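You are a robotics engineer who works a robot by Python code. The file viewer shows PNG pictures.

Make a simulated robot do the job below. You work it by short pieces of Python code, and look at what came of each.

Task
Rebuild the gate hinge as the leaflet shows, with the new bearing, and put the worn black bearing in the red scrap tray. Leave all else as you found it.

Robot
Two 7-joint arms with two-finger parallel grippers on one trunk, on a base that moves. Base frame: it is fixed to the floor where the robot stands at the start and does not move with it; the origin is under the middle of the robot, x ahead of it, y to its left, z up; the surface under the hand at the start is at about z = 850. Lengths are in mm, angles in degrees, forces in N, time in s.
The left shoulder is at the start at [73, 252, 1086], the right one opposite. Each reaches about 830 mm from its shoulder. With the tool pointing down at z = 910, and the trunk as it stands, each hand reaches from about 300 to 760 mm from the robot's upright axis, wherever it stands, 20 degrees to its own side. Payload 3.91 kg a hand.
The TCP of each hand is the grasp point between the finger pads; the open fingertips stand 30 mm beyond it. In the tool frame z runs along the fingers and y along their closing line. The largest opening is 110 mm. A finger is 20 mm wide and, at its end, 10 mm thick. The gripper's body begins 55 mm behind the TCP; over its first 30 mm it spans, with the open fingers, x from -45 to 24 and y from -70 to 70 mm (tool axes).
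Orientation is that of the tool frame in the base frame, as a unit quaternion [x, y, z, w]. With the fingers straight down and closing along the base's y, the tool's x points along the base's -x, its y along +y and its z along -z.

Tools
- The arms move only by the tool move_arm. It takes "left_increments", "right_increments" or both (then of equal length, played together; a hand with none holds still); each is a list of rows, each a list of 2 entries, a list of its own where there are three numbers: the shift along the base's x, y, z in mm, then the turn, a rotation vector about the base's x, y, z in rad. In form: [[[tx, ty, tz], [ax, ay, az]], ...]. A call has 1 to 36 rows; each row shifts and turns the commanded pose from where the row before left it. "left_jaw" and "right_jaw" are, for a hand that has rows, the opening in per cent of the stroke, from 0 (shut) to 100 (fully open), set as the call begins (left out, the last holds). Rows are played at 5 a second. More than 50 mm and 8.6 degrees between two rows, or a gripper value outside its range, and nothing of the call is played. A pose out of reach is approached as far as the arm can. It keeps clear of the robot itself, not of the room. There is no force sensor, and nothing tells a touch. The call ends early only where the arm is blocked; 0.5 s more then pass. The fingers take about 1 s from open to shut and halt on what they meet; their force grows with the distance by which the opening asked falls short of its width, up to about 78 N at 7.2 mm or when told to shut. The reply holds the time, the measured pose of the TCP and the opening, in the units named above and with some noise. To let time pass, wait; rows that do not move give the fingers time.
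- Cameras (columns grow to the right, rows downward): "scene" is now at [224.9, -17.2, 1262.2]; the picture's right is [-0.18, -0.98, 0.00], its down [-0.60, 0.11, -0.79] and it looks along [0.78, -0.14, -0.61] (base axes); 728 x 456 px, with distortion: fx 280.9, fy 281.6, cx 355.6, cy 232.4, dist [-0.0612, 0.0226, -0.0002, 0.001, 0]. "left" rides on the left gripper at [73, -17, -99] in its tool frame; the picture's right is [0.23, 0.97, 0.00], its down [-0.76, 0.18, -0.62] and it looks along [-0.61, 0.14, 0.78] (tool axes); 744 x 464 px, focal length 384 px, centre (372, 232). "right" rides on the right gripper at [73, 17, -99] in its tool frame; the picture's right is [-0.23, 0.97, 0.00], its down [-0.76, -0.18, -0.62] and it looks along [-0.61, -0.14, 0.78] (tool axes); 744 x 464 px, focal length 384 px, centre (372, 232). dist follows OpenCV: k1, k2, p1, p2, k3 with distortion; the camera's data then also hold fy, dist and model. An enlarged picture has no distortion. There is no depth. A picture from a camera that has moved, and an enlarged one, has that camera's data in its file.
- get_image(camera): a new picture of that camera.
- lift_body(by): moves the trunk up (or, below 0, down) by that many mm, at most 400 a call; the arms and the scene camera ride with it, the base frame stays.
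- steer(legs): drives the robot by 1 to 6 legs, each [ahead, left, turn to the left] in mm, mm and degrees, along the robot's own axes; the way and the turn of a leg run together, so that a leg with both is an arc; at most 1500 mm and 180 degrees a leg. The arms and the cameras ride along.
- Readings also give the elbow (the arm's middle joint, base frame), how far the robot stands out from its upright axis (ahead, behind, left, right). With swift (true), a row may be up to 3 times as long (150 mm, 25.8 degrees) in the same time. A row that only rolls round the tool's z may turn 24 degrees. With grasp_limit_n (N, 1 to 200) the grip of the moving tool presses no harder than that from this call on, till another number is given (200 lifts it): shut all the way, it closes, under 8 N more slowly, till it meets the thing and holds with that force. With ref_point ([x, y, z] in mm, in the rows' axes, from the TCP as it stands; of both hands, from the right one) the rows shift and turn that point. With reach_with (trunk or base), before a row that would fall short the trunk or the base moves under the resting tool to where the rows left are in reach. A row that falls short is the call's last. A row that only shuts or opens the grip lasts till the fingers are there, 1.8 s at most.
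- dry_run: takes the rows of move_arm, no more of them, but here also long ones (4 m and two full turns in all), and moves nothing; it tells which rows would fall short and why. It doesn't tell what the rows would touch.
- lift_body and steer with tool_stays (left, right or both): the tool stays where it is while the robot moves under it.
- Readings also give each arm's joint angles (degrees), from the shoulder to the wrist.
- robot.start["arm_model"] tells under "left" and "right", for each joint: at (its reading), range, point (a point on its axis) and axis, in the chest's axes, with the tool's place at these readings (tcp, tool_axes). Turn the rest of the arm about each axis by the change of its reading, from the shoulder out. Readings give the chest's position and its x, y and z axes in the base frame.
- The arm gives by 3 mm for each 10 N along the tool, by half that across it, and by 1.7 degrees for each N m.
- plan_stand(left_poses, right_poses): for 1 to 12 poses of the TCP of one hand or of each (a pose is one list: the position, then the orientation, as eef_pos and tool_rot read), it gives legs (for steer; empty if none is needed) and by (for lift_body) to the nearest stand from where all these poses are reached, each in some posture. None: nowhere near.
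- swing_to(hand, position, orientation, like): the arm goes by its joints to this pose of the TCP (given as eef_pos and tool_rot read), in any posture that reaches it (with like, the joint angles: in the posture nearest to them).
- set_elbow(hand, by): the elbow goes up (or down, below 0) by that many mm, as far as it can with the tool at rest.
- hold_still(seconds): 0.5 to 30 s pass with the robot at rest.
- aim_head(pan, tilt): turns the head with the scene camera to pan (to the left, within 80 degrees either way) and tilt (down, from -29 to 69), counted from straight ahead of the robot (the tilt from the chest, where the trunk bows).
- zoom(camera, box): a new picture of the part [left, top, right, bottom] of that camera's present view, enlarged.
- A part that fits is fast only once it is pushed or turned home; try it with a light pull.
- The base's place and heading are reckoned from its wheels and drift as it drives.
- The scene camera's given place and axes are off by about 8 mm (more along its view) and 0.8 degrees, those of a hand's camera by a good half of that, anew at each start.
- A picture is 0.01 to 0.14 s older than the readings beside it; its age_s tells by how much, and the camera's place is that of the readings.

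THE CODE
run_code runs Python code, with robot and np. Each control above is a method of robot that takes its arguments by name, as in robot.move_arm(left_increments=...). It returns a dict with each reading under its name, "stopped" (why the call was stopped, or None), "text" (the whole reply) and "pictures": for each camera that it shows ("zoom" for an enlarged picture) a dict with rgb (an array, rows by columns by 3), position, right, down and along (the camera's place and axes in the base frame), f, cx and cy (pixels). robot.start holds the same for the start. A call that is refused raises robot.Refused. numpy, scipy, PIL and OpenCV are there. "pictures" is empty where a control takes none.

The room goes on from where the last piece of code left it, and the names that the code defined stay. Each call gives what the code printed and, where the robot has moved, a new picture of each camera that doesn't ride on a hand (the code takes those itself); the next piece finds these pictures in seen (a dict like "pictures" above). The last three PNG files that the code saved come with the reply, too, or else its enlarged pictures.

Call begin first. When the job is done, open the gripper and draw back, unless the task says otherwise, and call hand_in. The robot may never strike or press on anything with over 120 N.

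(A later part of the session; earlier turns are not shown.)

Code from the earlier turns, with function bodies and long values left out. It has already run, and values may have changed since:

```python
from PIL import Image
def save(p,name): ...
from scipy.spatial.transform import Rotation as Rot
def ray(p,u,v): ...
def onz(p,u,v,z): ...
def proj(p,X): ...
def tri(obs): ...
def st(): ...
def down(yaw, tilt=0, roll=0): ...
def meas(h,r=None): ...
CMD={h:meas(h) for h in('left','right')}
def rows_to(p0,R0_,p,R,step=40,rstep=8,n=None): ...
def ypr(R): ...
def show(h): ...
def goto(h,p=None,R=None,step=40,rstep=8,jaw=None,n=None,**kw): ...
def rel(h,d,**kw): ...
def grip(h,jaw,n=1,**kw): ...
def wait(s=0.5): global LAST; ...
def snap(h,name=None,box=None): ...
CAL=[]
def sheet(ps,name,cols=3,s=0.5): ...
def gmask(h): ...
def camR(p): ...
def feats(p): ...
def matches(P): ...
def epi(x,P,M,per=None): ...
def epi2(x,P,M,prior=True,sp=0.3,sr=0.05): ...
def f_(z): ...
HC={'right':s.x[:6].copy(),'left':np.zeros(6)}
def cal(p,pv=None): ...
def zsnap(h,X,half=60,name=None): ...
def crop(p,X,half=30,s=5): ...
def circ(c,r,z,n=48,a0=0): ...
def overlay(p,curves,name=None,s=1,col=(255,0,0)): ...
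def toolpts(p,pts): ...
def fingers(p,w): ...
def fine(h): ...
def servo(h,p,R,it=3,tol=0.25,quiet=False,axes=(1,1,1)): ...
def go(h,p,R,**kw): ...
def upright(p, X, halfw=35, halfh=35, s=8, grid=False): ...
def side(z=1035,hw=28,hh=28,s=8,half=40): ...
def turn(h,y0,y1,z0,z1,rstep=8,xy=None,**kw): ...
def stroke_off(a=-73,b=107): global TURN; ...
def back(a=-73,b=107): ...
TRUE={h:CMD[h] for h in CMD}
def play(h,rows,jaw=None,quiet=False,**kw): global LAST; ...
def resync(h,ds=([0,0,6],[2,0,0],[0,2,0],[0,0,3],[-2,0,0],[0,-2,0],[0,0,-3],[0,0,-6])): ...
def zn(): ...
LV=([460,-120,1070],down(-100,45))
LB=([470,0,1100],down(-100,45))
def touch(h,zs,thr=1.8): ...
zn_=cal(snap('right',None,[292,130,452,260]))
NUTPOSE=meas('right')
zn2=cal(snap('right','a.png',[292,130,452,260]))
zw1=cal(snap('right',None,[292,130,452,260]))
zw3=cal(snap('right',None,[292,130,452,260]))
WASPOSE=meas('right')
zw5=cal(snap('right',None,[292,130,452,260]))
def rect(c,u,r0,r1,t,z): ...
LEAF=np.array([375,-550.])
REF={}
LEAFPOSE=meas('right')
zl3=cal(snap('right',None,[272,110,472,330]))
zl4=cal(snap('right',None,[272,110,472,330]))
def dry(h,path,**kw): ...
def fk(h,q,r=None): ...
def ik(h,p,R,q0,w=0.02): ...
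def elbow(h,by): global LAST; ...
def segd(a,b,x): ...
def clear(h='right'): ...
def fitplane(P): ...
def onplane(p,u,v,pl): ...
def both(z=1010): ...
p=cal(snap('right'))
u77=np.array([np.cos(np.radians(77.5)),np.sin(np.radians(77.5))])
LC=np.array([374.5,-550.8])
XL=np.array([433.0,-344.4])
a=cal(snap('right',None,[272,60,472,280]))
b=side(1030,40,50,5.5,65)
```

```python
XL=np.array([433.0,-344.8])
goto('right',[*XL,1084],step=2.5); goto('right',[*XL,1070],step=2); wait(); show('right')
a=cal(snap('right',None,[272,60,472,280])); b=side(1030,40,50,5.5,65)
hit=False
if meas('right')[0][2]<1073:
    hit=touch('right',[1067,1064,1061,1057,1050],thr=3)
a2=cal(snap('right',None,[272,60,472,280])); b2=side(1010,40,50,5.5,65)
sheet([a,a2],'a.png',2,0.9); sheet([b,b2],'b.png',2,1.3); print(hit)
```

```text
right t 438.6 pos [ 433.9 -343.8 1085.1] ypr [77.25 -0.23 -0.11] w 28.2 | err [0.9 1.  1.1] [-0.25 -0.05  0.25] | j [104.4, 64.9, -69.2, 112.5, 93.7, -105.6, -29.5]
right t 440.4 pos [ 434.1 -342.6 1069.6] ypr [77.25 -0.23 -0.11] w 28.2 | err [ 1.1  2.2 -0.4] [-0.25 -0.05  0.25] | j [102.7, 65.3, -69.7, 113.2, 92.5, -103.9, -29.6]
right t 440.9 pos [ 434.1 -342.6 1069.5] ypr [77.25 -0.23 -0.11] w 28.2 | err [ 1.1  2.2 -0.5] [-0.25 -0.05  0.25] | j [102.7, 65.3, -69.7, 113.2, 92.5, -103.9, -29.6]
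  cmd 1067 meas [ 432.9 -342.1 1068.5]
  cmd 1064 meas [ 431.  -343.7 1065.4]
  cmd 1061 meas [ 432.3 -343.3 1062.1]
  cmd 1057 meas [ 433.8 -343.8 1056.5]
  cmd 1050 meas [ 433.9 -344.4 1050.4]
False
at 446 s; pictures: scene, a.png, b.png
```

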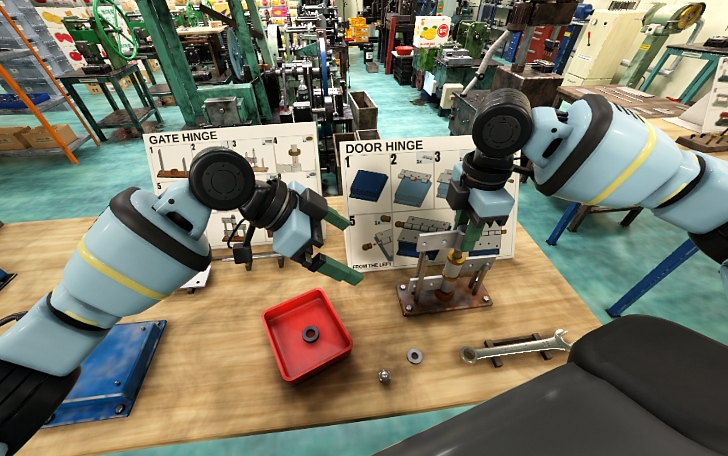

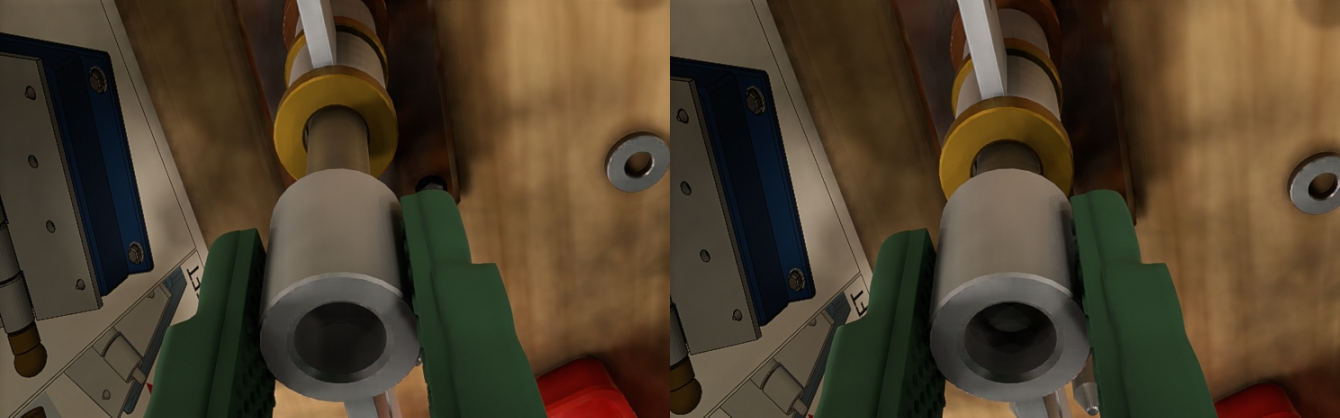

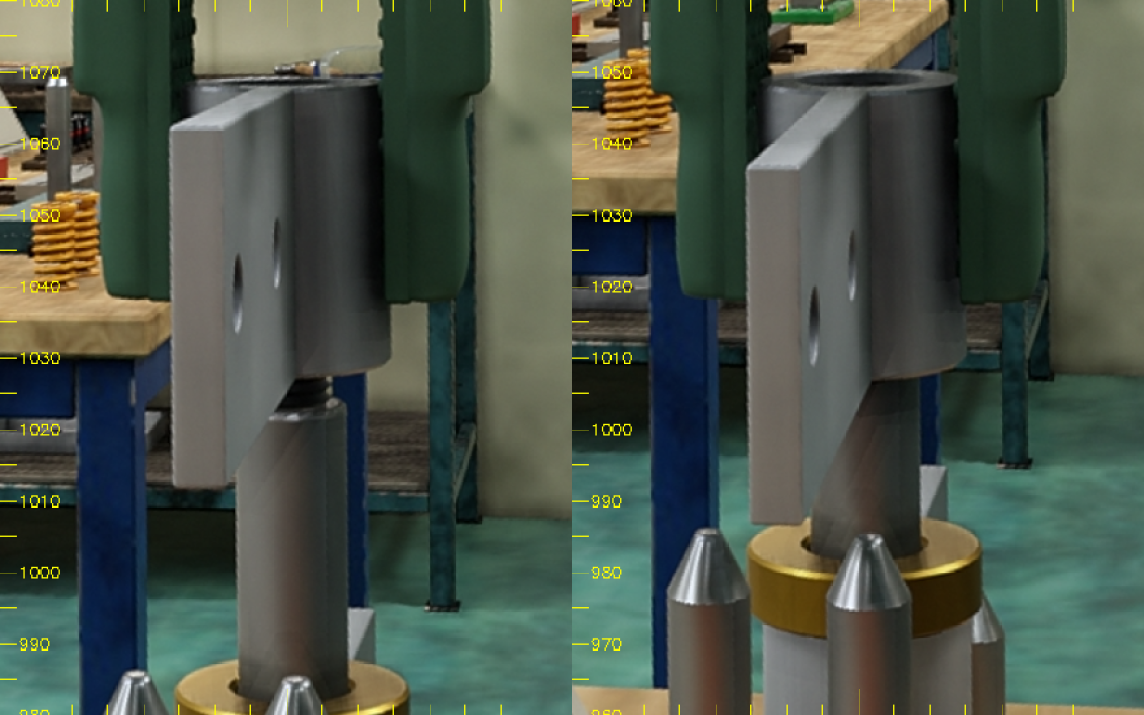

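```python
ok=True
for z in(1042,1035,1029):
    goto('right',[*XL,z],step=2)
    if meas('right')[0][2]-z>3.5: print('resistance'); ok=False; break
if ok:
    touch('right',[1026,1024,1022.5,1021,1019.5],thr=2.4)
b0=side(1005,40,50,5.5,65)
if ok and meas('right')[0][2]<1026:
    goto('right',[*XL,meas('right')[0][2]-0.5],quiet=True)
    grip('right',42); wait(); b1=side(1005,40,50,5.5,65)
    goto('right',[*XL,1095],step=10); wait(); b2=side(1005,40,50,5.5,65)
    sheet([b0,b1,b2],'a.png',3,1); snap('scene','b.png',[395,220,515,325])
else: Image.fromarray(b0).save('a.png')
```

```text
right t 447.3 pos [ 431.8 -343.6 1042.1] ypr [77.25 -0.23 -0.11] w 28.2 | err [-1.2  1.2  0.1] [-0.25 -0.05  0.25] | j [99.3, 66.0, -70.8, 114.2, 89.7, -100.5, -29.9]
right t 448.4 pos [ 431.5 -343.7 1034.7] ypr [77.25 -0.25  0.05] w 28.2 | err [-1.5  1.1 -0.3] [-0.23  0.11  0.25] | j [98.6, 66.0, -71.1, 114.1, 89.1, -99.8, -30.0]
right t 449.5 pos [ 432.1 -345.5 1030. ] ypr [77.25 -0.23 -0.11] w 28.2 | err [-0.9 -0.7  1. ] [-0.25 -0.05  0.25] | j [97.9, 66.2, -71.3, 114.2, 88.5, -99.1, -30.1]
  cmd 1026 meas [ 433.7 -343.8 1026.6]
  cmd 1024 meas [ 433.  -344.6 1025.6]
  cmd 1022.5 meas [ 433.3 -343.3 1023.7]
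  cmd 1021 meas [ 433.2 -343.1 1023.5]
right t 454.5 pos [ 433.3 -343.2 1023.6] ypr [77.25 -0.25  0.05] w 46.3 | err [0.3 1.6 0.6] [-0.23  0.11  0.25] | j [97.1, 66.2, -71.5, 114.2, 87.9, -98.4, -30.2]
right t 457.0 pos [ 431.5 -342.4 1096.4] ypr [77.25 -0.25  0.05] w 46.3 | err [-1.5  2.4  1.4] [-0.23  0.11  0.25] | j [107.0, 64.7, -69.4, 112.2, 95.3, -106.9, -29.1]
at 458 s; pictures: scene, a.png, b.png
```

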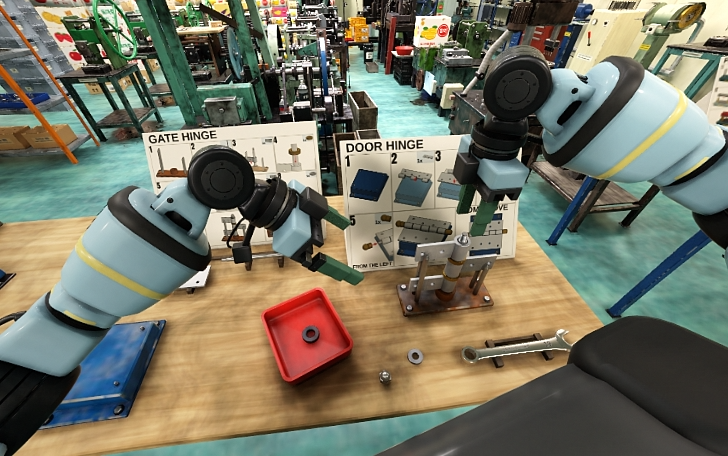

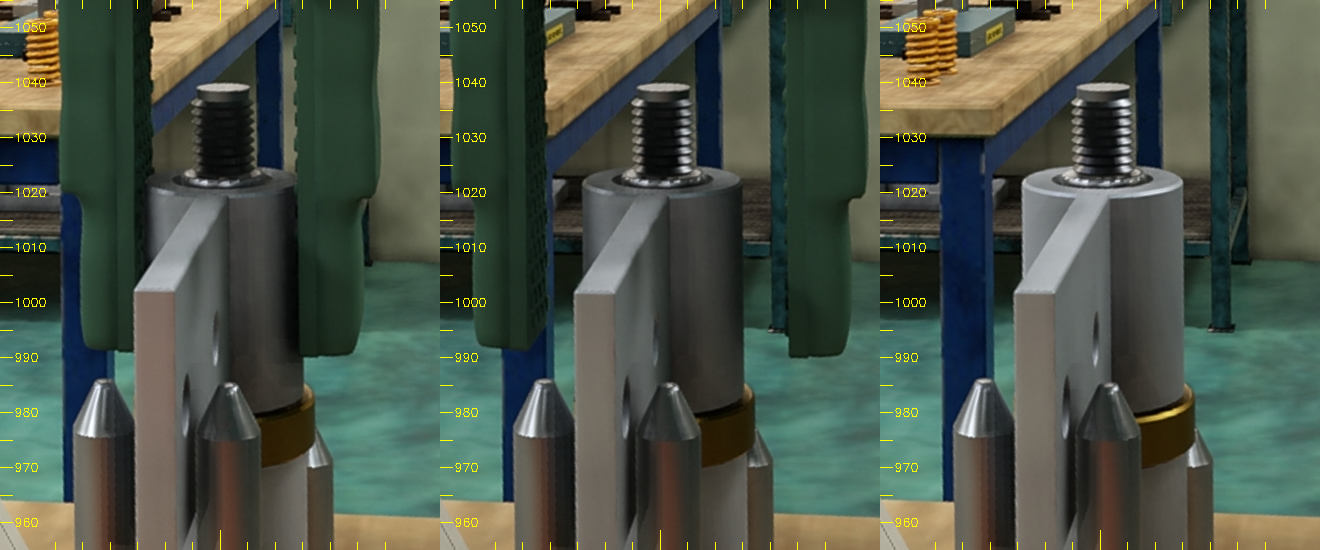

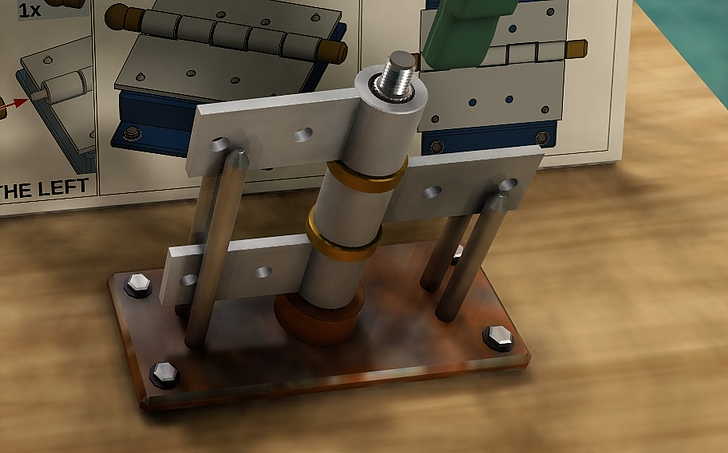

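```python
WC=np.array([335.3,-219.2])
turn('right',77,-13,1100,1100,xy=XL,jaw=40,quiet=True)
dry('right',[([*WC,1100],down(-13)),([*WC,879],down(-13))])
goto('right',[*WC,1100],step=25); clear(); goto('right',[*WC,990],step=25); clear(); goto('right',[*WC,920],step=20); wait(); clear(); show('right')
p=cal(snap('right'))
overlay(p,[circ(WASPOSE[0][:2],14,856),circ(NUTPOSE[0][:2],11,862,6,167)],'a.png',1.5);
```

```text
every row is in reach
right t 462.1 pos [ 333.8 -219.1 1101.6] ypr [-12.97  -0.07  -0.35] w 44.4 | err [-1.5  0.1  1.6] [-0.33  0.15  0.03] | j [110.2, 54.3, -69.5, 134.0, 104.7, -104.9, 94.6]
   elbow [262.6, -506.8, 1204.5] wrist [ 334. -219. 1292.] pin dist 250 chest [26.8, -0.6, 1203.2]
right t 463.4 pos [ 336.2 -215.6  989.4] ypr [-12.86  -0.08  -0.35] w 44.4 | err [ 0.9  3.6 -0.6] [-0.33  0.15  0.14] | j [97.3, 56.2, -79.1, 136.8, 85.4, -95.5, 92.6]
   elbow [249.8, -510.8, 1152.1] wrist [ 335. -217. 1179.] pin dist 184 chest [26.8, -0.3, 1201.5]
right t 464.6 pos [ 333.9 -216.6  921.3] ypr [-12.86   0.04  -0.34] w 44.4 | err [-1.4  2.6  1.3] [-0.34  0.04  0.14] | j [90.1, 55.7, -85.7, 134.6, 73.4, -89.3, 91.5]
   elbow [245.6, -512.1, 1124.1] wrist [ 334. -215. 1110.] pin dist 152 chest [26.8, -0.2, 1201.4]
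right t 465.1 pos [ 333.7 -216.6  921.5] ypr [-12.86   0.04  -0.34] w 44.4 | err [-1.6  2.6  1.5] [-0.34  0.04  0.14] | j [90.1, 55.7, -85.7, 134.6, 73.4, -89.3, 91.5]
at 465 s; pictures: scene, a.png
```

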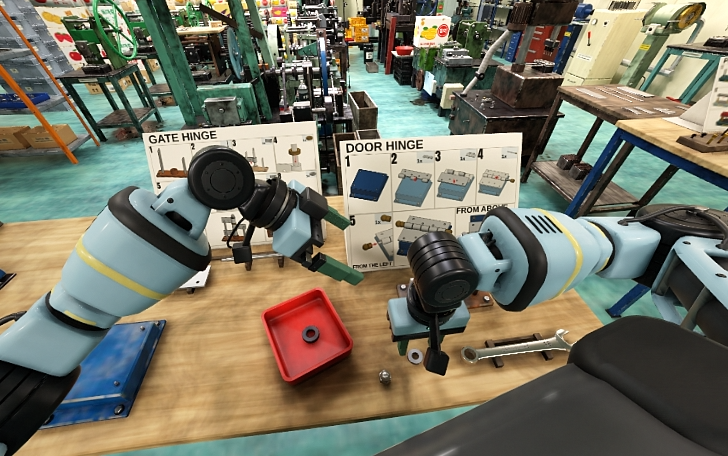

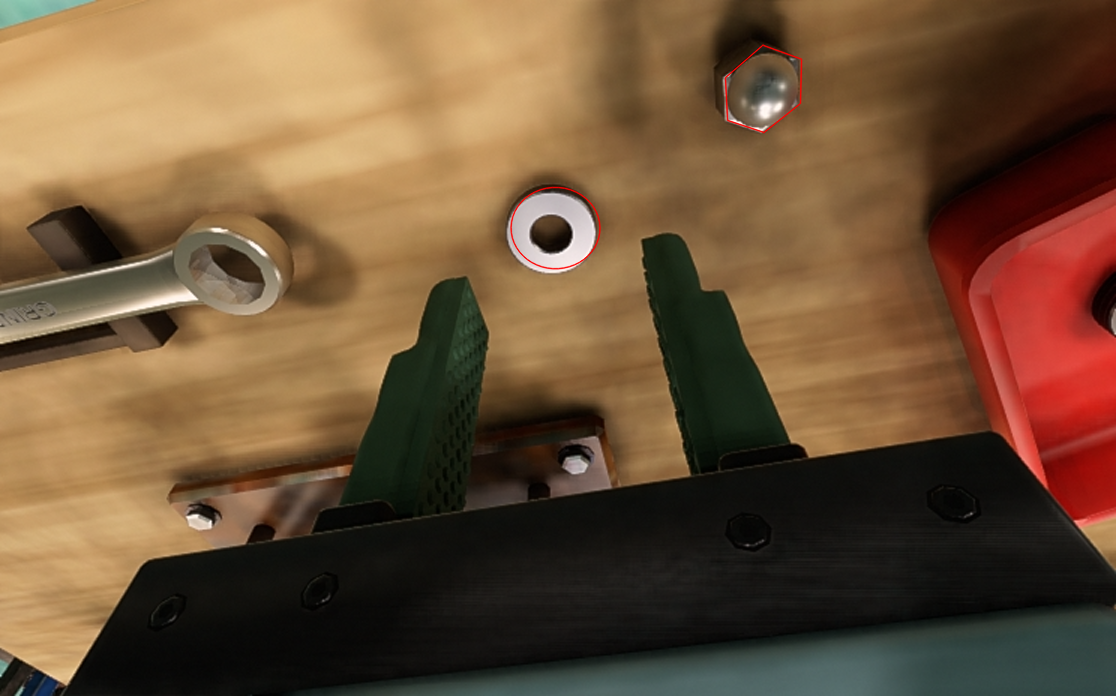

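```python
WC=np.array([336.3,-220.5])
goto('right',[*WC,890],step=10,quiet=True); goto('right',[*WC,882],step=3,quiet=True); goto('right',[*WC,879.5],step=3); wait(); show('right'); clear()
a=cal(snap('right',None,[292,130,452,260])); sheet([a,zw5],'a.png',2,0.9)
```

```text
right t 467.8 pos [ 335.7 -218.9  879.7] ypr [-12.86   0.04  -0.34] w 44.4 | err [-0.6  1.6  0.2] [-0.34  0.04  0.14] | j [85.5, 55.6, -88.2, 131.7, 67.2, -85.7, 89.7]
right t 468.3 pos [ 335.6 -218.8  879.7] ypr [-12.86   0.04  -0.34] w 44.4 | err [-0.7  1.7  0.2] [-0.34  0.04  0.14] | j [85.4, 55.6, -88.2, 131.7, 67.2, -85.7, 89.7]
   elbow [239.8, -508.2, 1104.5] wrist [ 336. -219. 1070.] pin dist 138 chest [26.8, -0.2, 1201.4]
at 468 s; pictures: scene, a.png
```

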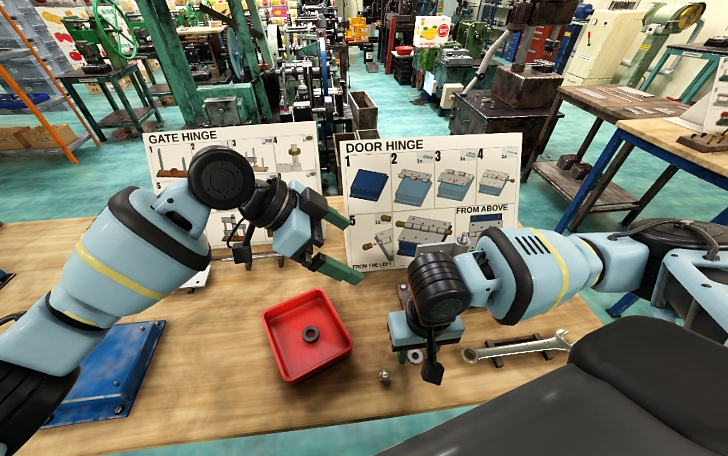

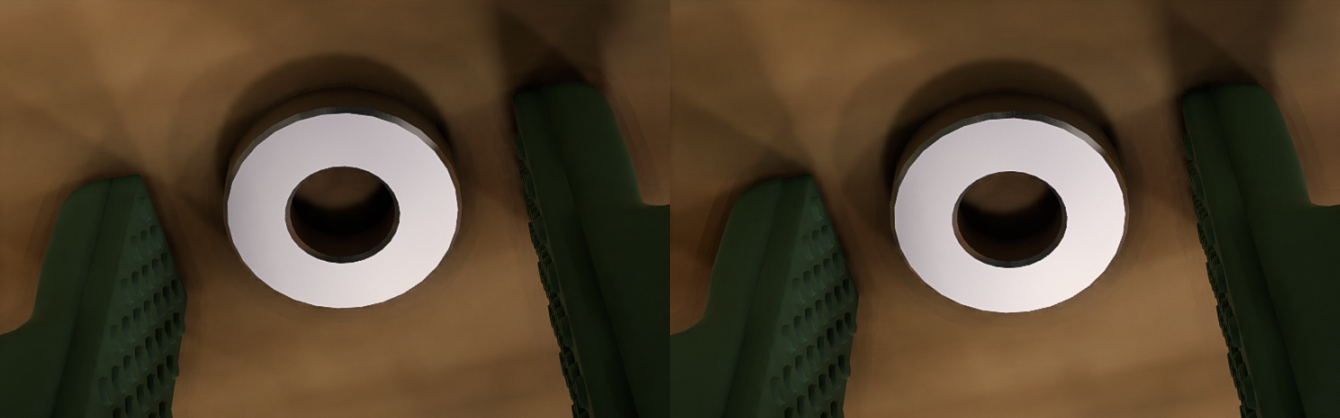

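```python
grip('right',0,grasp_limit_n=25); wait(); show('right')
rel('right',[0,0,20],step=5); goto('right',[*WC,1100],step=30)
XW=np.array([434.5,-344.8])
goto('right',[*XW,1100],step=25); goto('right',[*XW,1075],step=4); wait(); show('right')
a=cal(snap('right',None,[292,130,452,260])); sheet([a,zw3],'a.png',2,0.9); Image.fromarray(side(1035,30,30,10)).save('b.png')
```

```text
right t 469.9 pos [ 335.8 -219.5  880.5] ypr [-12.86   0.04  -0.34] w 28.2 | err [-0.5  1.   1. ] [-0.34  0.04  0.14] | j [85.4, 55.6, -88.2, 131.6, 67.3, -85.6, 89.6]
right t 470.4 pos [ 335.8 -219.5  880.5] ypr [-12.86   0.04  -0.34] w 28.2 | err [-0.5  1.   1. ] [-0.34  0.04  0.14] | j [85.4, 55.6, -88.2, 131.6, 67.3, -85.6, 89.6]
right t 471.7 pos [ 336.9 -220.   900.7] ypr [-12.86   0.04  -0.34] w 28.2 | err [0.6 0.5 1.2] [-0.34  0.04  0.14] | j [87.2, 56.0, -86.4, 132.9, 70.2, -87.6, 89.9]
right t 473.6 pos [ 337.  -217.1 1101.3] ypr [-12.97   0.04  -0.34] w 28.2 | err [0.7 3.4 1.3] [-0.34  0.04  0.03] | j [110.1, 54.3, -70.2, 133.6, 104.2, -104.4, 94.1]
right t 475.5 pos [ 433.3 -345.3 1101.5] ypr [-12.86  -0.08  -0.35] w 28.2 | err [-1.2 -0.5  1.5] [-0.33  0.15  0.14] | j [106.4, 64.4, -68.8, 111.3, 95.4, -107.6, 60.4]
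right t 477.1 pos [ 433.3 -343.  1075. ] ypr [-12.86  -0.08  -0.35] w 28.2 | err [-1.2  1.8 -0. ] [-0.33  0.15  0.14] | j [103.4, 64.9, -69.8, 112.7, 93.0, -104.6, 60.6]
right t 477.6 pos [ 433.3 -343.  1075.3] ypr [-12.86  -0.08  -0.35] w 28.2 | err [-1.2  1.8  0.3] [-0.33  0.15  0.14] | j [103.5, 64.9, -69.8, 112.7, 93.0, -104.6, 60.6]
at 478 s; pictures: scene, a.png, b.png
```

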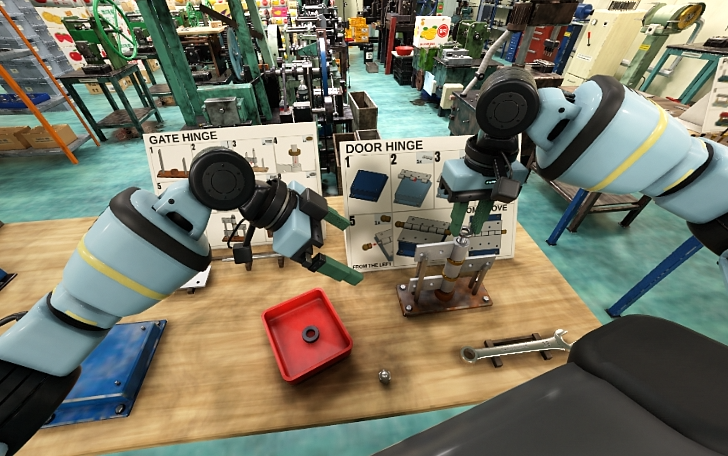

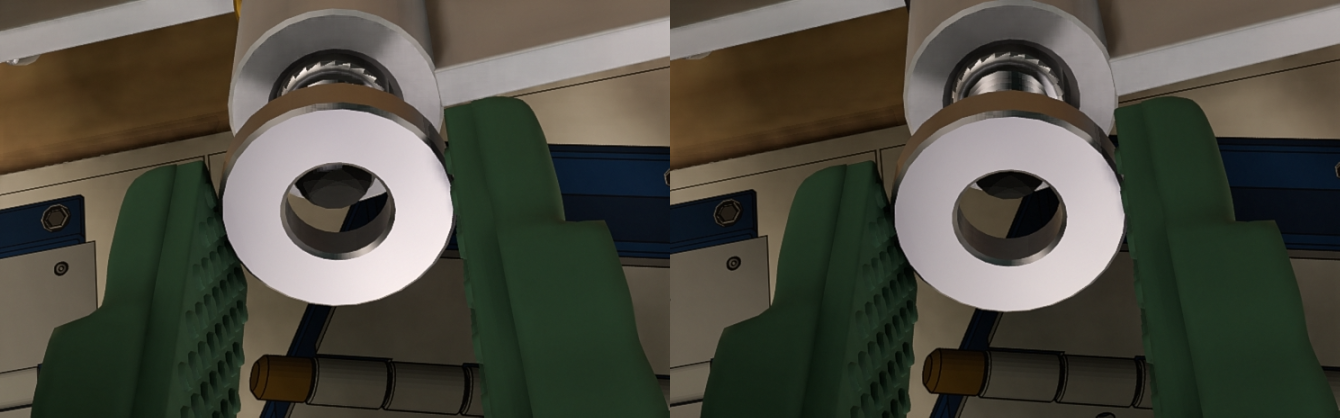

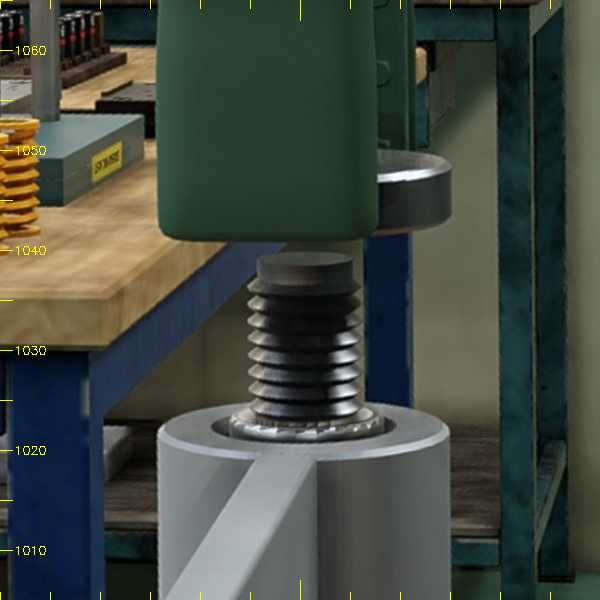

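```python
XW=np.array([434.7,-345.0])
goto('right',[*XW,1073],step=2,quiet=True)
hit=touch('right',[1070.5,1068,1065.5,1063,1060,1057,1055,1053.5,1052],thr=2.4)
a=cal(snap('right',None,[292,130,452,260])); sheet([a,zw1],'a.png',2,0.9); Image.fromarray(side(1035,30,30,10)).save('b.png'); show('right')
```

```text
cmd 1070.5 meas [ 434.9 -342.8 1070.6]
  cmd 1068 meas [ 434.5 -343.4 1068.8]
  cmd 1065.5 meas [ 434.8 -342.7 1066.5]
  cmd 1063 meas [ 433.8 -342.8 1064.4]
  cmd 1060 meas [ 434.7 -343.6 1060.7]
  cmd 1057 meas [ 436.  -342.8 1057.6]
  cmd 1055 meas [ 436.1 -343.9 1056.7]
  cmd 1053.5 meas [ 434.2 -342.8 1056.1]
right t 486.6 pos [ 434.2 -342.8 1056.1] ypr [-12.86   0.04  -0.34] w 28.2 | err [-0.5  2.2  2.6] [-0.34  0.04  0.14] | j [103.5, 65.8, -73.0, 113.3, 91.8, -101.4, 60.2]
at 487 s; pictures: scene, a.png, b.png
```

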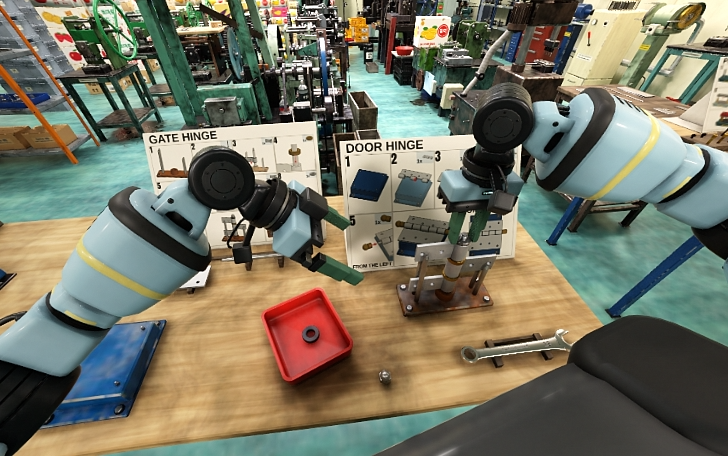

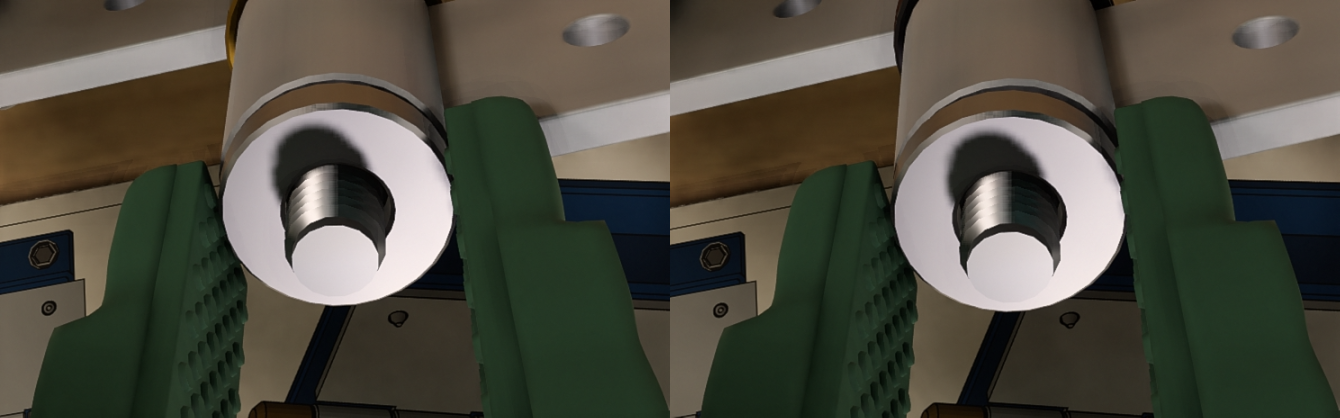

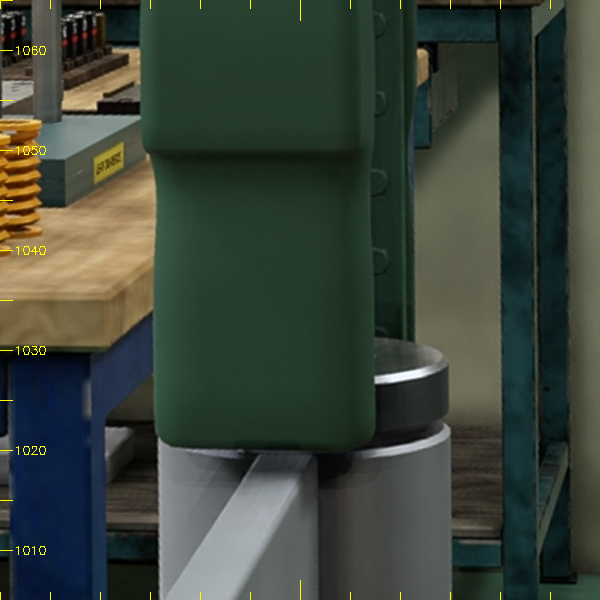

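```python
goto('right',[*XW,1055],quiet=True); grip('right',40); goto('right',[*XW,1100],step=10); wait()
Image.fromarray(side(1035,30,30,10)).save('b.png')
off=np.array([-0.3,1.7,0.9])
for D_ in(CMD,TRUE): D_['right']=(D_['right'][0]+off,D_['right'][1])
goto('left',*LB)
NC=np.array([321.2,-150.2])
dry('right',[([*NC,1100],down(-13)),([*NC,879],down(-13))])
goto('right',[*NC,1100],step=25,jaw=32); clear(); goto('right',[*NC,990],step=25); clear(); goto('right',[*NC,920],step=20); wait(); clear(); show('right')
p=cal(snap('right'))
overlay(p,[circ(NC,11,862,6,167)],'a.png',1.5);
```

```text
right t 487.6 pos [ 434.2 -342.9 1056.1] ypr [-12.86  -0.08  -0.35] w 43.9 | err [-0.5  2.1  1.1] [-0.33  0.15  0.14] | j [103.5, 65.7, -72.9, 113.3, 91.9, -101.4, 60.2]
right t 489.0 pos [ 435.3 -344.2 1101. ] ypr [-12.86  -0.08  -0.35] w 43.9 | err [0.6 0.8 1. ] [-0.33  0.15  0.14] | j [107.7, 64.3, -69.9, 111.3, 95.7, -107.3, 60.6]
left t 490.8 pos [ 469.2    3.  1101.7] ypr [-99.76  44.91  -0.18] w 109.9 | err [-0.8  3.   1.7] [0.11 0.11 0.11] | j [86.8, 22.6, -50.4, 98.1, 95.6, -83.5, -31.8]
every row is in reach
right t 493.0 pos [ 320.9 -148.6 1099.2] ypr [-13.1   -0.09  -0.24] w 35.3 | err [-0.3  1.6 -0.8] [-0.21  0.14 -0.1 ] | j [115.8, 41.4, -75.4, 133.6, 105.8, -100.5, 107.3]
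   elbow [311.9, -452.1, 1226.3] wrist [ 320. -148. 1290.] pin dist 238 chest [27.6, 0.5, 1201.6]
right t 494.3 pos [ 321.8 -150.6  992.5] ypr [-13.1   -0.09  -0.24] w 35.3 | err [ 0.6 -0.4  2.5] [-0.21  0.14 -0.1 ] | j [103.8, 43.0, -85.9, 136.4, 86.6, -93.5, 106.2]
   elbow [306.6, -457.9, 1167.1] wrist [ 322. -149. 1183.] pin dist 179 chest [27.6, 0.2, 1201.9]
right t 495.5 pos [ 321.5 -149.5  922.1] ypr [-13.1   -0.09  -0.24] w 35.3 | err [0.3 0.7 2.1] [-0.21  0.14 -0.1 ] | j [96.7, 42.8, -93.1, 134.2, 74.3, -88.4, 105.0]
   elbow [304.0, -454.4, 1131.4] wrist [ 321. -148. 1112.] pin dist 149 chest [27.7, 0.3, 1201.5]
right t 496.0 pos [ 321.5 -149.6  921.8] ypr [-13.1   -0.09  -0.24] w 35.3 | err [0.3 0.6 1.8] [-0.21  0.14 -0.1 ] | j [96.6, 42.8, -93.1, 134.2, 74.2, -88.4, 105.0]
at 496 s; pictures: scene, b.png, a.png
```

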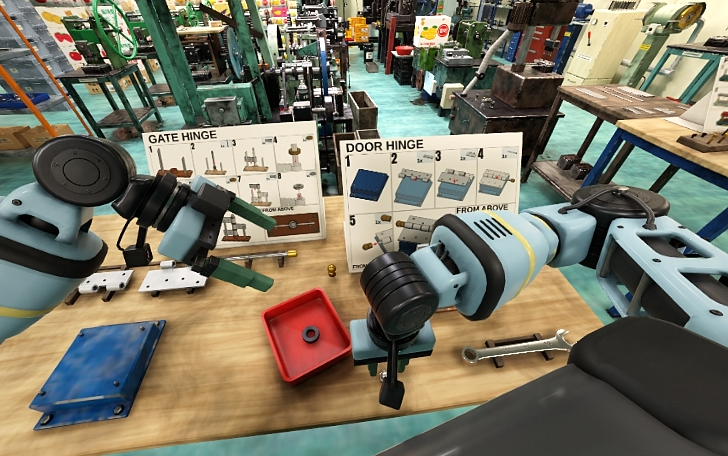

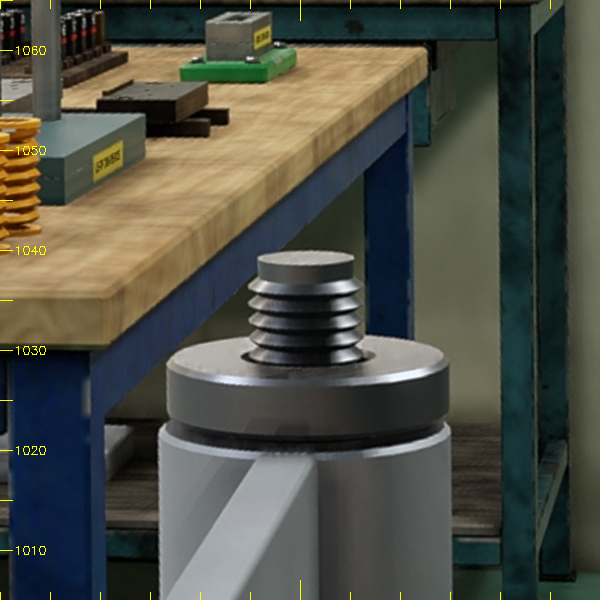

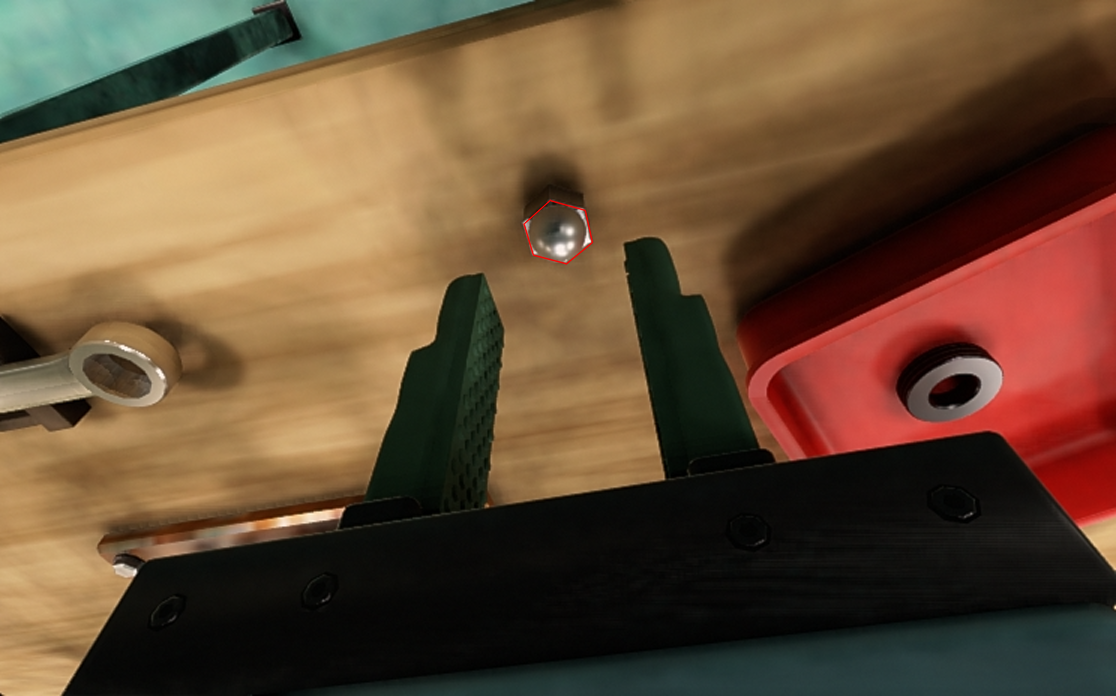

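```python
goto('right',[*NC,892],step=10,quiet=True); goto('right',[*NC,884,],step=3,quiet=True); goto('right',[*NC,881],step=3); wait(); show('right'); clear()
a=cal(snap('right',None,[292,130,452,260])); t=meas('right')[0]
im=overlay(a,[circ(t[:2],10.97,862,6,167),circ(t[:2],10.97,850,6,167)]); 
im2=overlay(zn2,[circ(zn2['tcp'][0][:2],10.97,862,6,167),circ(zn2['tcp'][0][:2],10.97,850,6,167)])
sheet([im,im2],'a.png',2,0.9)
```

```text
right t 498.3 pos [ 322.4 -151.6  881. ] ypr [-13.1   -0.09  -0.24] w 35.3 | err [ 1.2 -1.4  0. ] [-0.21  0.14 -0.1 ] | j [92.0, 42.7, -96.2, 131.6, 67.6, -85.6, 103.6]
right t 498.8 pos [ 322.4 -151.5  881.1] ypr [-13.1   -0.09  -0.24] w 35.3 | err [ 1.2 -1.3  0.1] [-0.21  0.14 -0.1 ] | j [92.0, 42.7, -96.2, 131.6, 67.6, -85.6, 103.6]
   elbow [296.5, -453.0, 1107.7] wrist [ 321. -150. 1072.] pin dist 138 chest [27.7, 0.3, 1201.5]
at 499 s; pictures: scene, a.png
```

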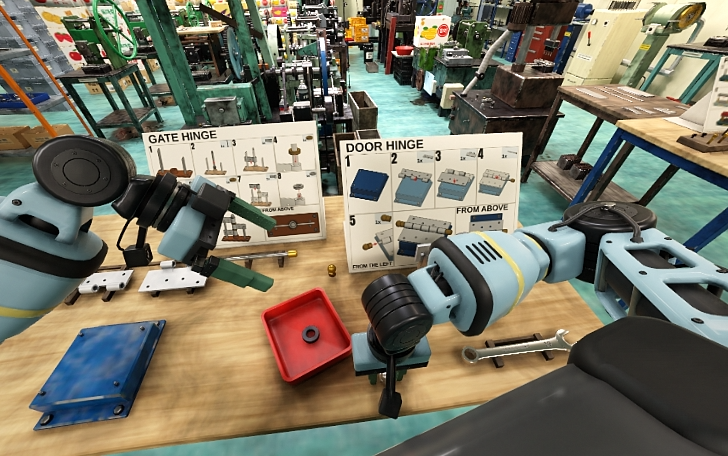

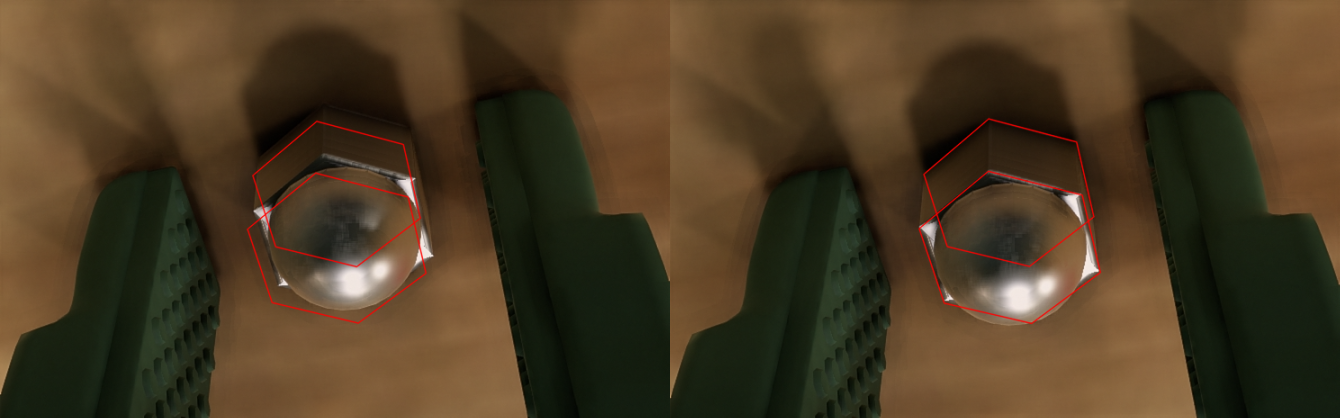

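```python
def nutcheck(zb_=850):
    a=cal(snap('right',None,[292,130,452,260])); t=meas('right')[0]
    return overlay(a,[circ(t[:2],10.97,zb_+12,6,167),circ(t[:2],10.97,zb_,6,167)])
rel('right',[-1.6,1.1,0.3]); wait(); show('right')
im=nutcheck(); Image.fromarray(im).save('a.png')
```

```text
right t 499.4 pos [ 320.2 -148.7  881.8] ypr [-13.1   -0.09  -0.24] w 35.3 | err [0.6 0.4 0.5] [-0.21  0.14 -0.1 ] | j [91.9, 42.3, -96.2, 131.6, 67.5, -85.7, 104.0]
right t 499.9 pos [ 320.2 -148.7  881.7] ypr [-13.1   -0.09  -0.24] w 35.3 | err [0.6 0.4 0.4] [-0.21  0.14 -0.1 ] | j [91.9, 42.3, -96.1, 131.6, 67.5, -85.7, 104.0]
at 500 s; pictures: scene, a.png
```

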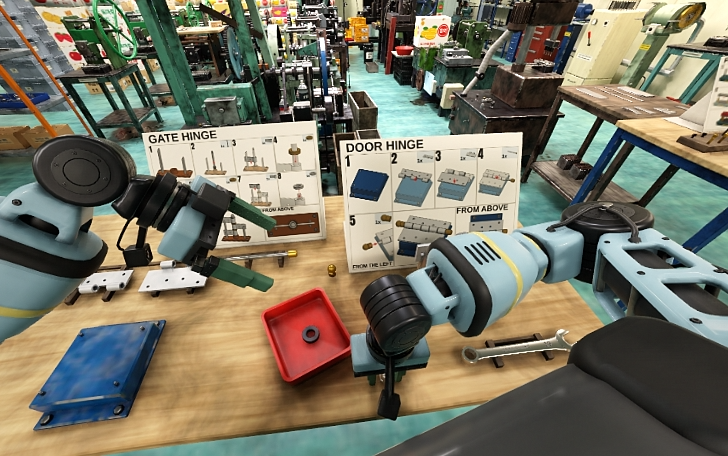

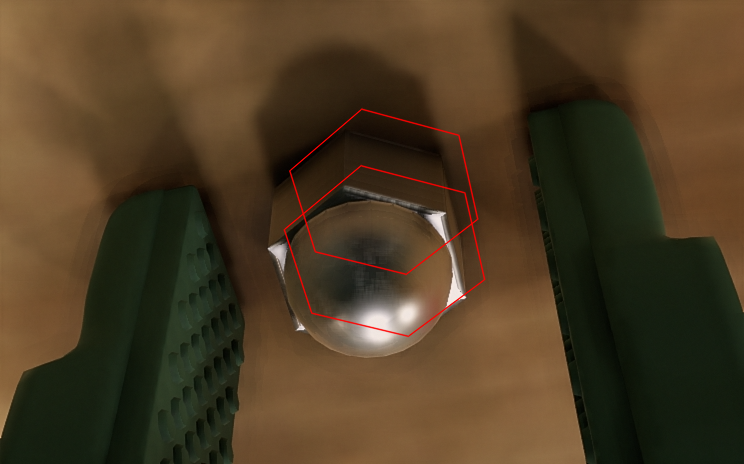

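```python
grip('right',0,grasp_limit_n=40); wait(); show('right')
rel('right',[0,0,20],step=5); wait(); a=cal(snap('right',None,[292,130,452,260])); sheet([a,zn_],'c.png',2,0.9)
goto('right',[*NC,1100],step=30)
XN=np.array([434.0,-343.6])
goto('right',[*XN,1100],step=25); turn('right',-13,107,1100,1100,xy=XN); goto('left',*LV)
goto('right',[*XN,1078],step=4); wait(1); show('right')
a=cal(snap('right','a.png',[292,110,452,240])); Image.fromarray(side(1040,30,30,10)).save('b.png')
```

```text
right t 501.1 pos [ 320.2 -148.8  881.7] ypr [-13.1   -0.09  -0.24] w 18.1 | err [0.6 0.3 0.4] [-0.21  0.14 -0.1 ] | j [91.9, 42.3, -96.2, 131.6, 67.5, -85.7, 104.0]
right t 501.6 pos [ 320.2 -148.8  881.7] ypr [-13.1   -0.09  -0.24] w 18.1 | err [0.6 0.3 0.4] [-0.21  0.14 -0.1 ] | j [91.9, 42.3, -96.2, 131.6, 67.5, -85.7, 104.0]
right t 502.8 pos [ 320.5 -149.2  901.3] ypr [-13.1    0.03  -0.23] w 18.1 | err [ 0.9 -0.1  0. ] [-0.23  0.03 -0.1 ] | j [93.7, 42.7, -94.2, 133.1, 70.5, -87.4, 104.5]
right t 505.8 pos [ 320.  -149.5 1097.8] ypr [-12.97  -0.09  -0.24] w 18.1 | err [-1.2  0.7 -2.2] [-0.21  0.14  0.03] | j [115.5, 41.6, -75.4, 133.8, 105.6, -100.4, 107.2]
right t 508.2 pos [ 432.  -345.7 1100.8] ypr [-12.97  -0.21  -0.14] w 18.1 | err [-2.  -2.1  0.8] [-0.09  0.24  0.03] | j [111.1, 65.2, -73.8, 111.7, 96.8, -105.6, 60.5]
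right t 511.7 pos [ 434.4 -345.3 1098.7] ypr [106.93  -0.23   0.12] w 18.1 | err [ 0.4 -1.7 -1.3] [-0.25  0.04 -0.07] | j [109.4, 64.8, -72.2, 111.5, 96.0, -106.1, -59.5]
left t 513.0 pos [ 459.6 -120.  1070.9] ypr [-99.76  44.74  -0.37] w 109.9 | err [-0.4  0.   0.9] [ 0.3   0.21 -0.02] | j [88.2, 7.1, -58.8, 88.9, 86.5, -76.1, -27.7]
right t 514.5 pos [ 434.2 -343.9 1076.2] ypr [106.83  -0.23   0.12] w 18.1 | err [ 0.2 -0.3 -1.8] [-0.25  0.04 -0.17] | j [106.9, 65.4, -73.0, 112.7, 94.1, -103.6, -59.3]
right t 515.5 pos [ 434.2 -343.9 1076.6] ypr [106.83  -0.3    0.21] w 18.1 | err [ 0.2 -0.3 -1.4] [-0.34  0.11 -0.17] | j [107.0, 65.4, -73.0, 112.7, 94.1, -103.6, -59.3]
at 516 s; pictures: scene, c.png, a.png, b.png
```

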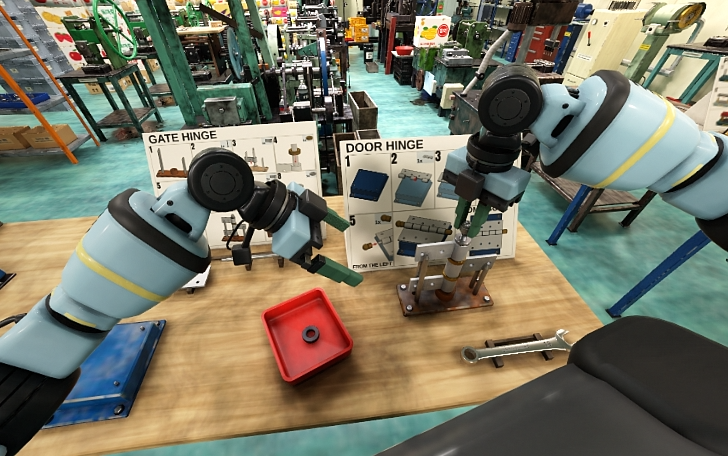

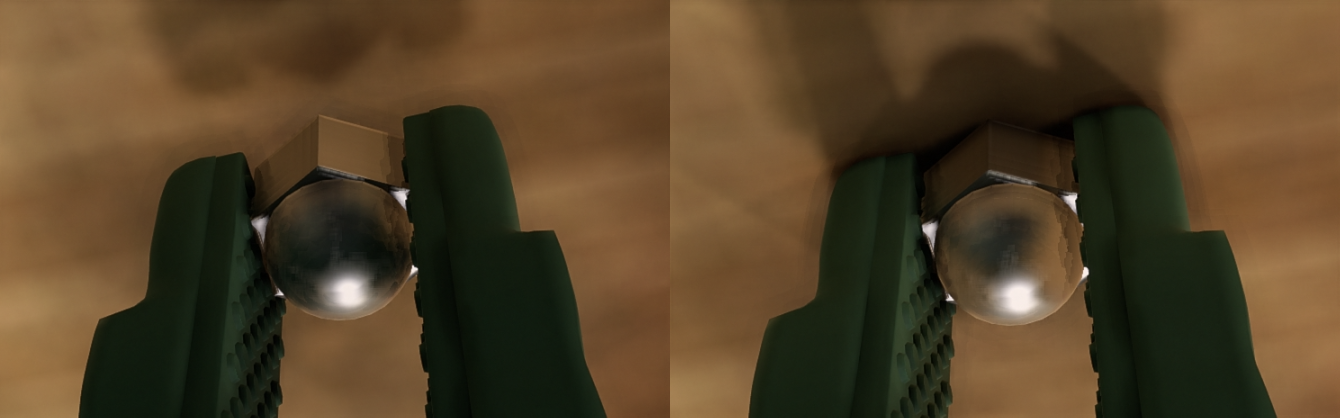

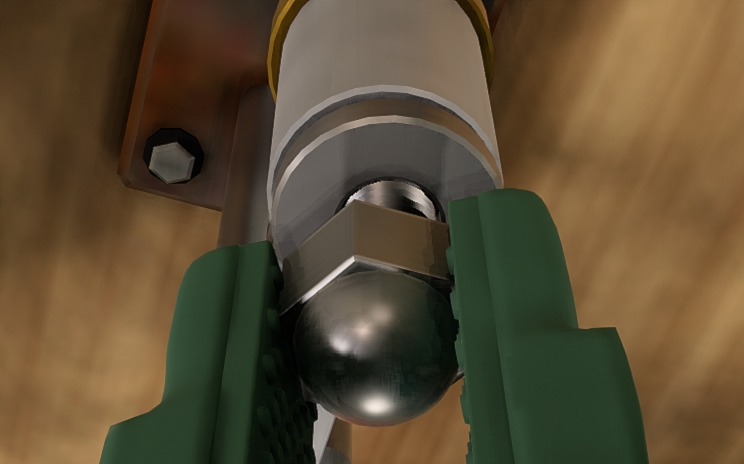

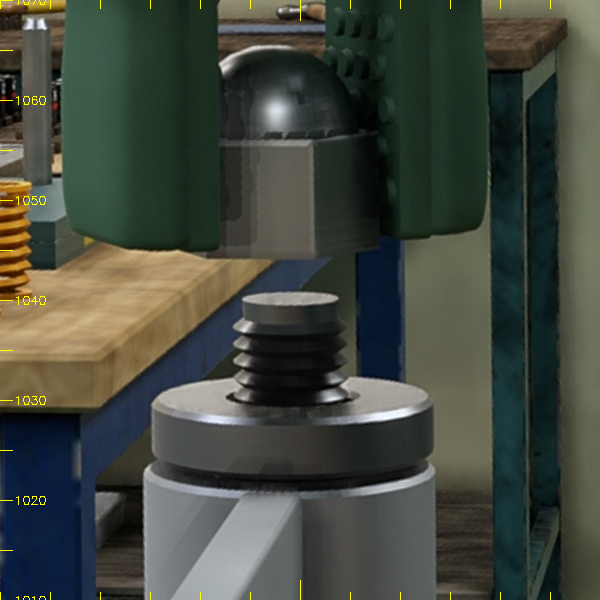

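```python
# nominal mount from the start picture (tool axes)
Rt0=Rot.from_quat([0,1,0,0.0005]).as_matrix()
Rm=np.mean([p['tcp'][1].inv().as_matrix()@camR(p) for p in CAL],0); U,_,V=np.linalg.svd(Rm); Rm=U@V
Pm=np.mean([p['tcp'][1].inv().apply(p['position']-p['tcp'][0]) for p in CAL],0); print(Pm,Rm)
def tcam(p):
    q=dict(p); x=HC['right']; q['position']=Pm+Rm@x[:3]; R=Rm@Rot.from_rotvec(x[3:6]*0.01).as_matrix(); q['right'],q['down'],q['along']=R.T; return q
ta=tcam(a)
cur=[circ([0,0],10.97,31.5,6,0),circ([0,0],10.97,19.5,6,0),circ([0,0],13.3,47),circ([0,0],6.6,47)]
overlay(ta,cur,'a.png',1.5);
```

```text
[ 72.72  17.04 -98.39] [[-0.23 -0.76 -0.61]
 [ 0.97 -0.18 -0.14]
 [-0.   -0.62  0.78]]
at 516 s; pictures: a.png
```

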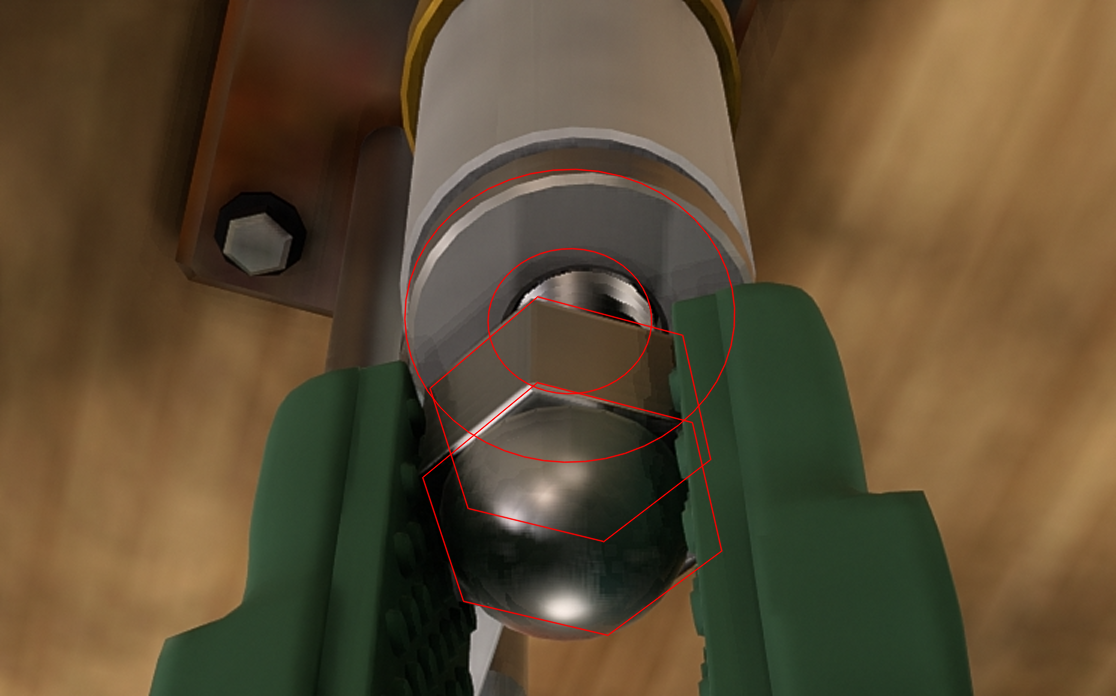

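```python
XN=np.array([433.0,-342.8])
goto('right',[*XN,1075],step=2); wait(1); show('right')
a=cal(snap('right',None,[292,110,452,240])); Image.fromarray(side(1040,30,30,10)).save('b.png')
dz=meas('right')[0][2]-1076.6
overlay(tcam(a),[circ([0,0],13.3,47+dz),circ([0,0],6.6,47+dz)],'a.png',1.5);
```

```text
right t 516.3 pos [ 433.5 -342.6 1075.9] ypr [106.83  -0.3    0.21] w 18.1 | err [0.5 0.2 0.9] [-0.34  0.11 -0.17] | j [106.6, 65.5, -73.1, 112.9, 93.8, -103.3, -59.2]
right t 517.3 pos [ 433.6 -342.5 1075.8] ypr [106.83  -0.23   0.12] w 18.1 | err [0.6 0.3 0.8] [-0.25  0.04 -0.17] | j [106.6, 65.5, -73.1, 112.9, 93.8, -103.2, -59.3]
at 517 s; pictures: scene, b.png, a.png
```

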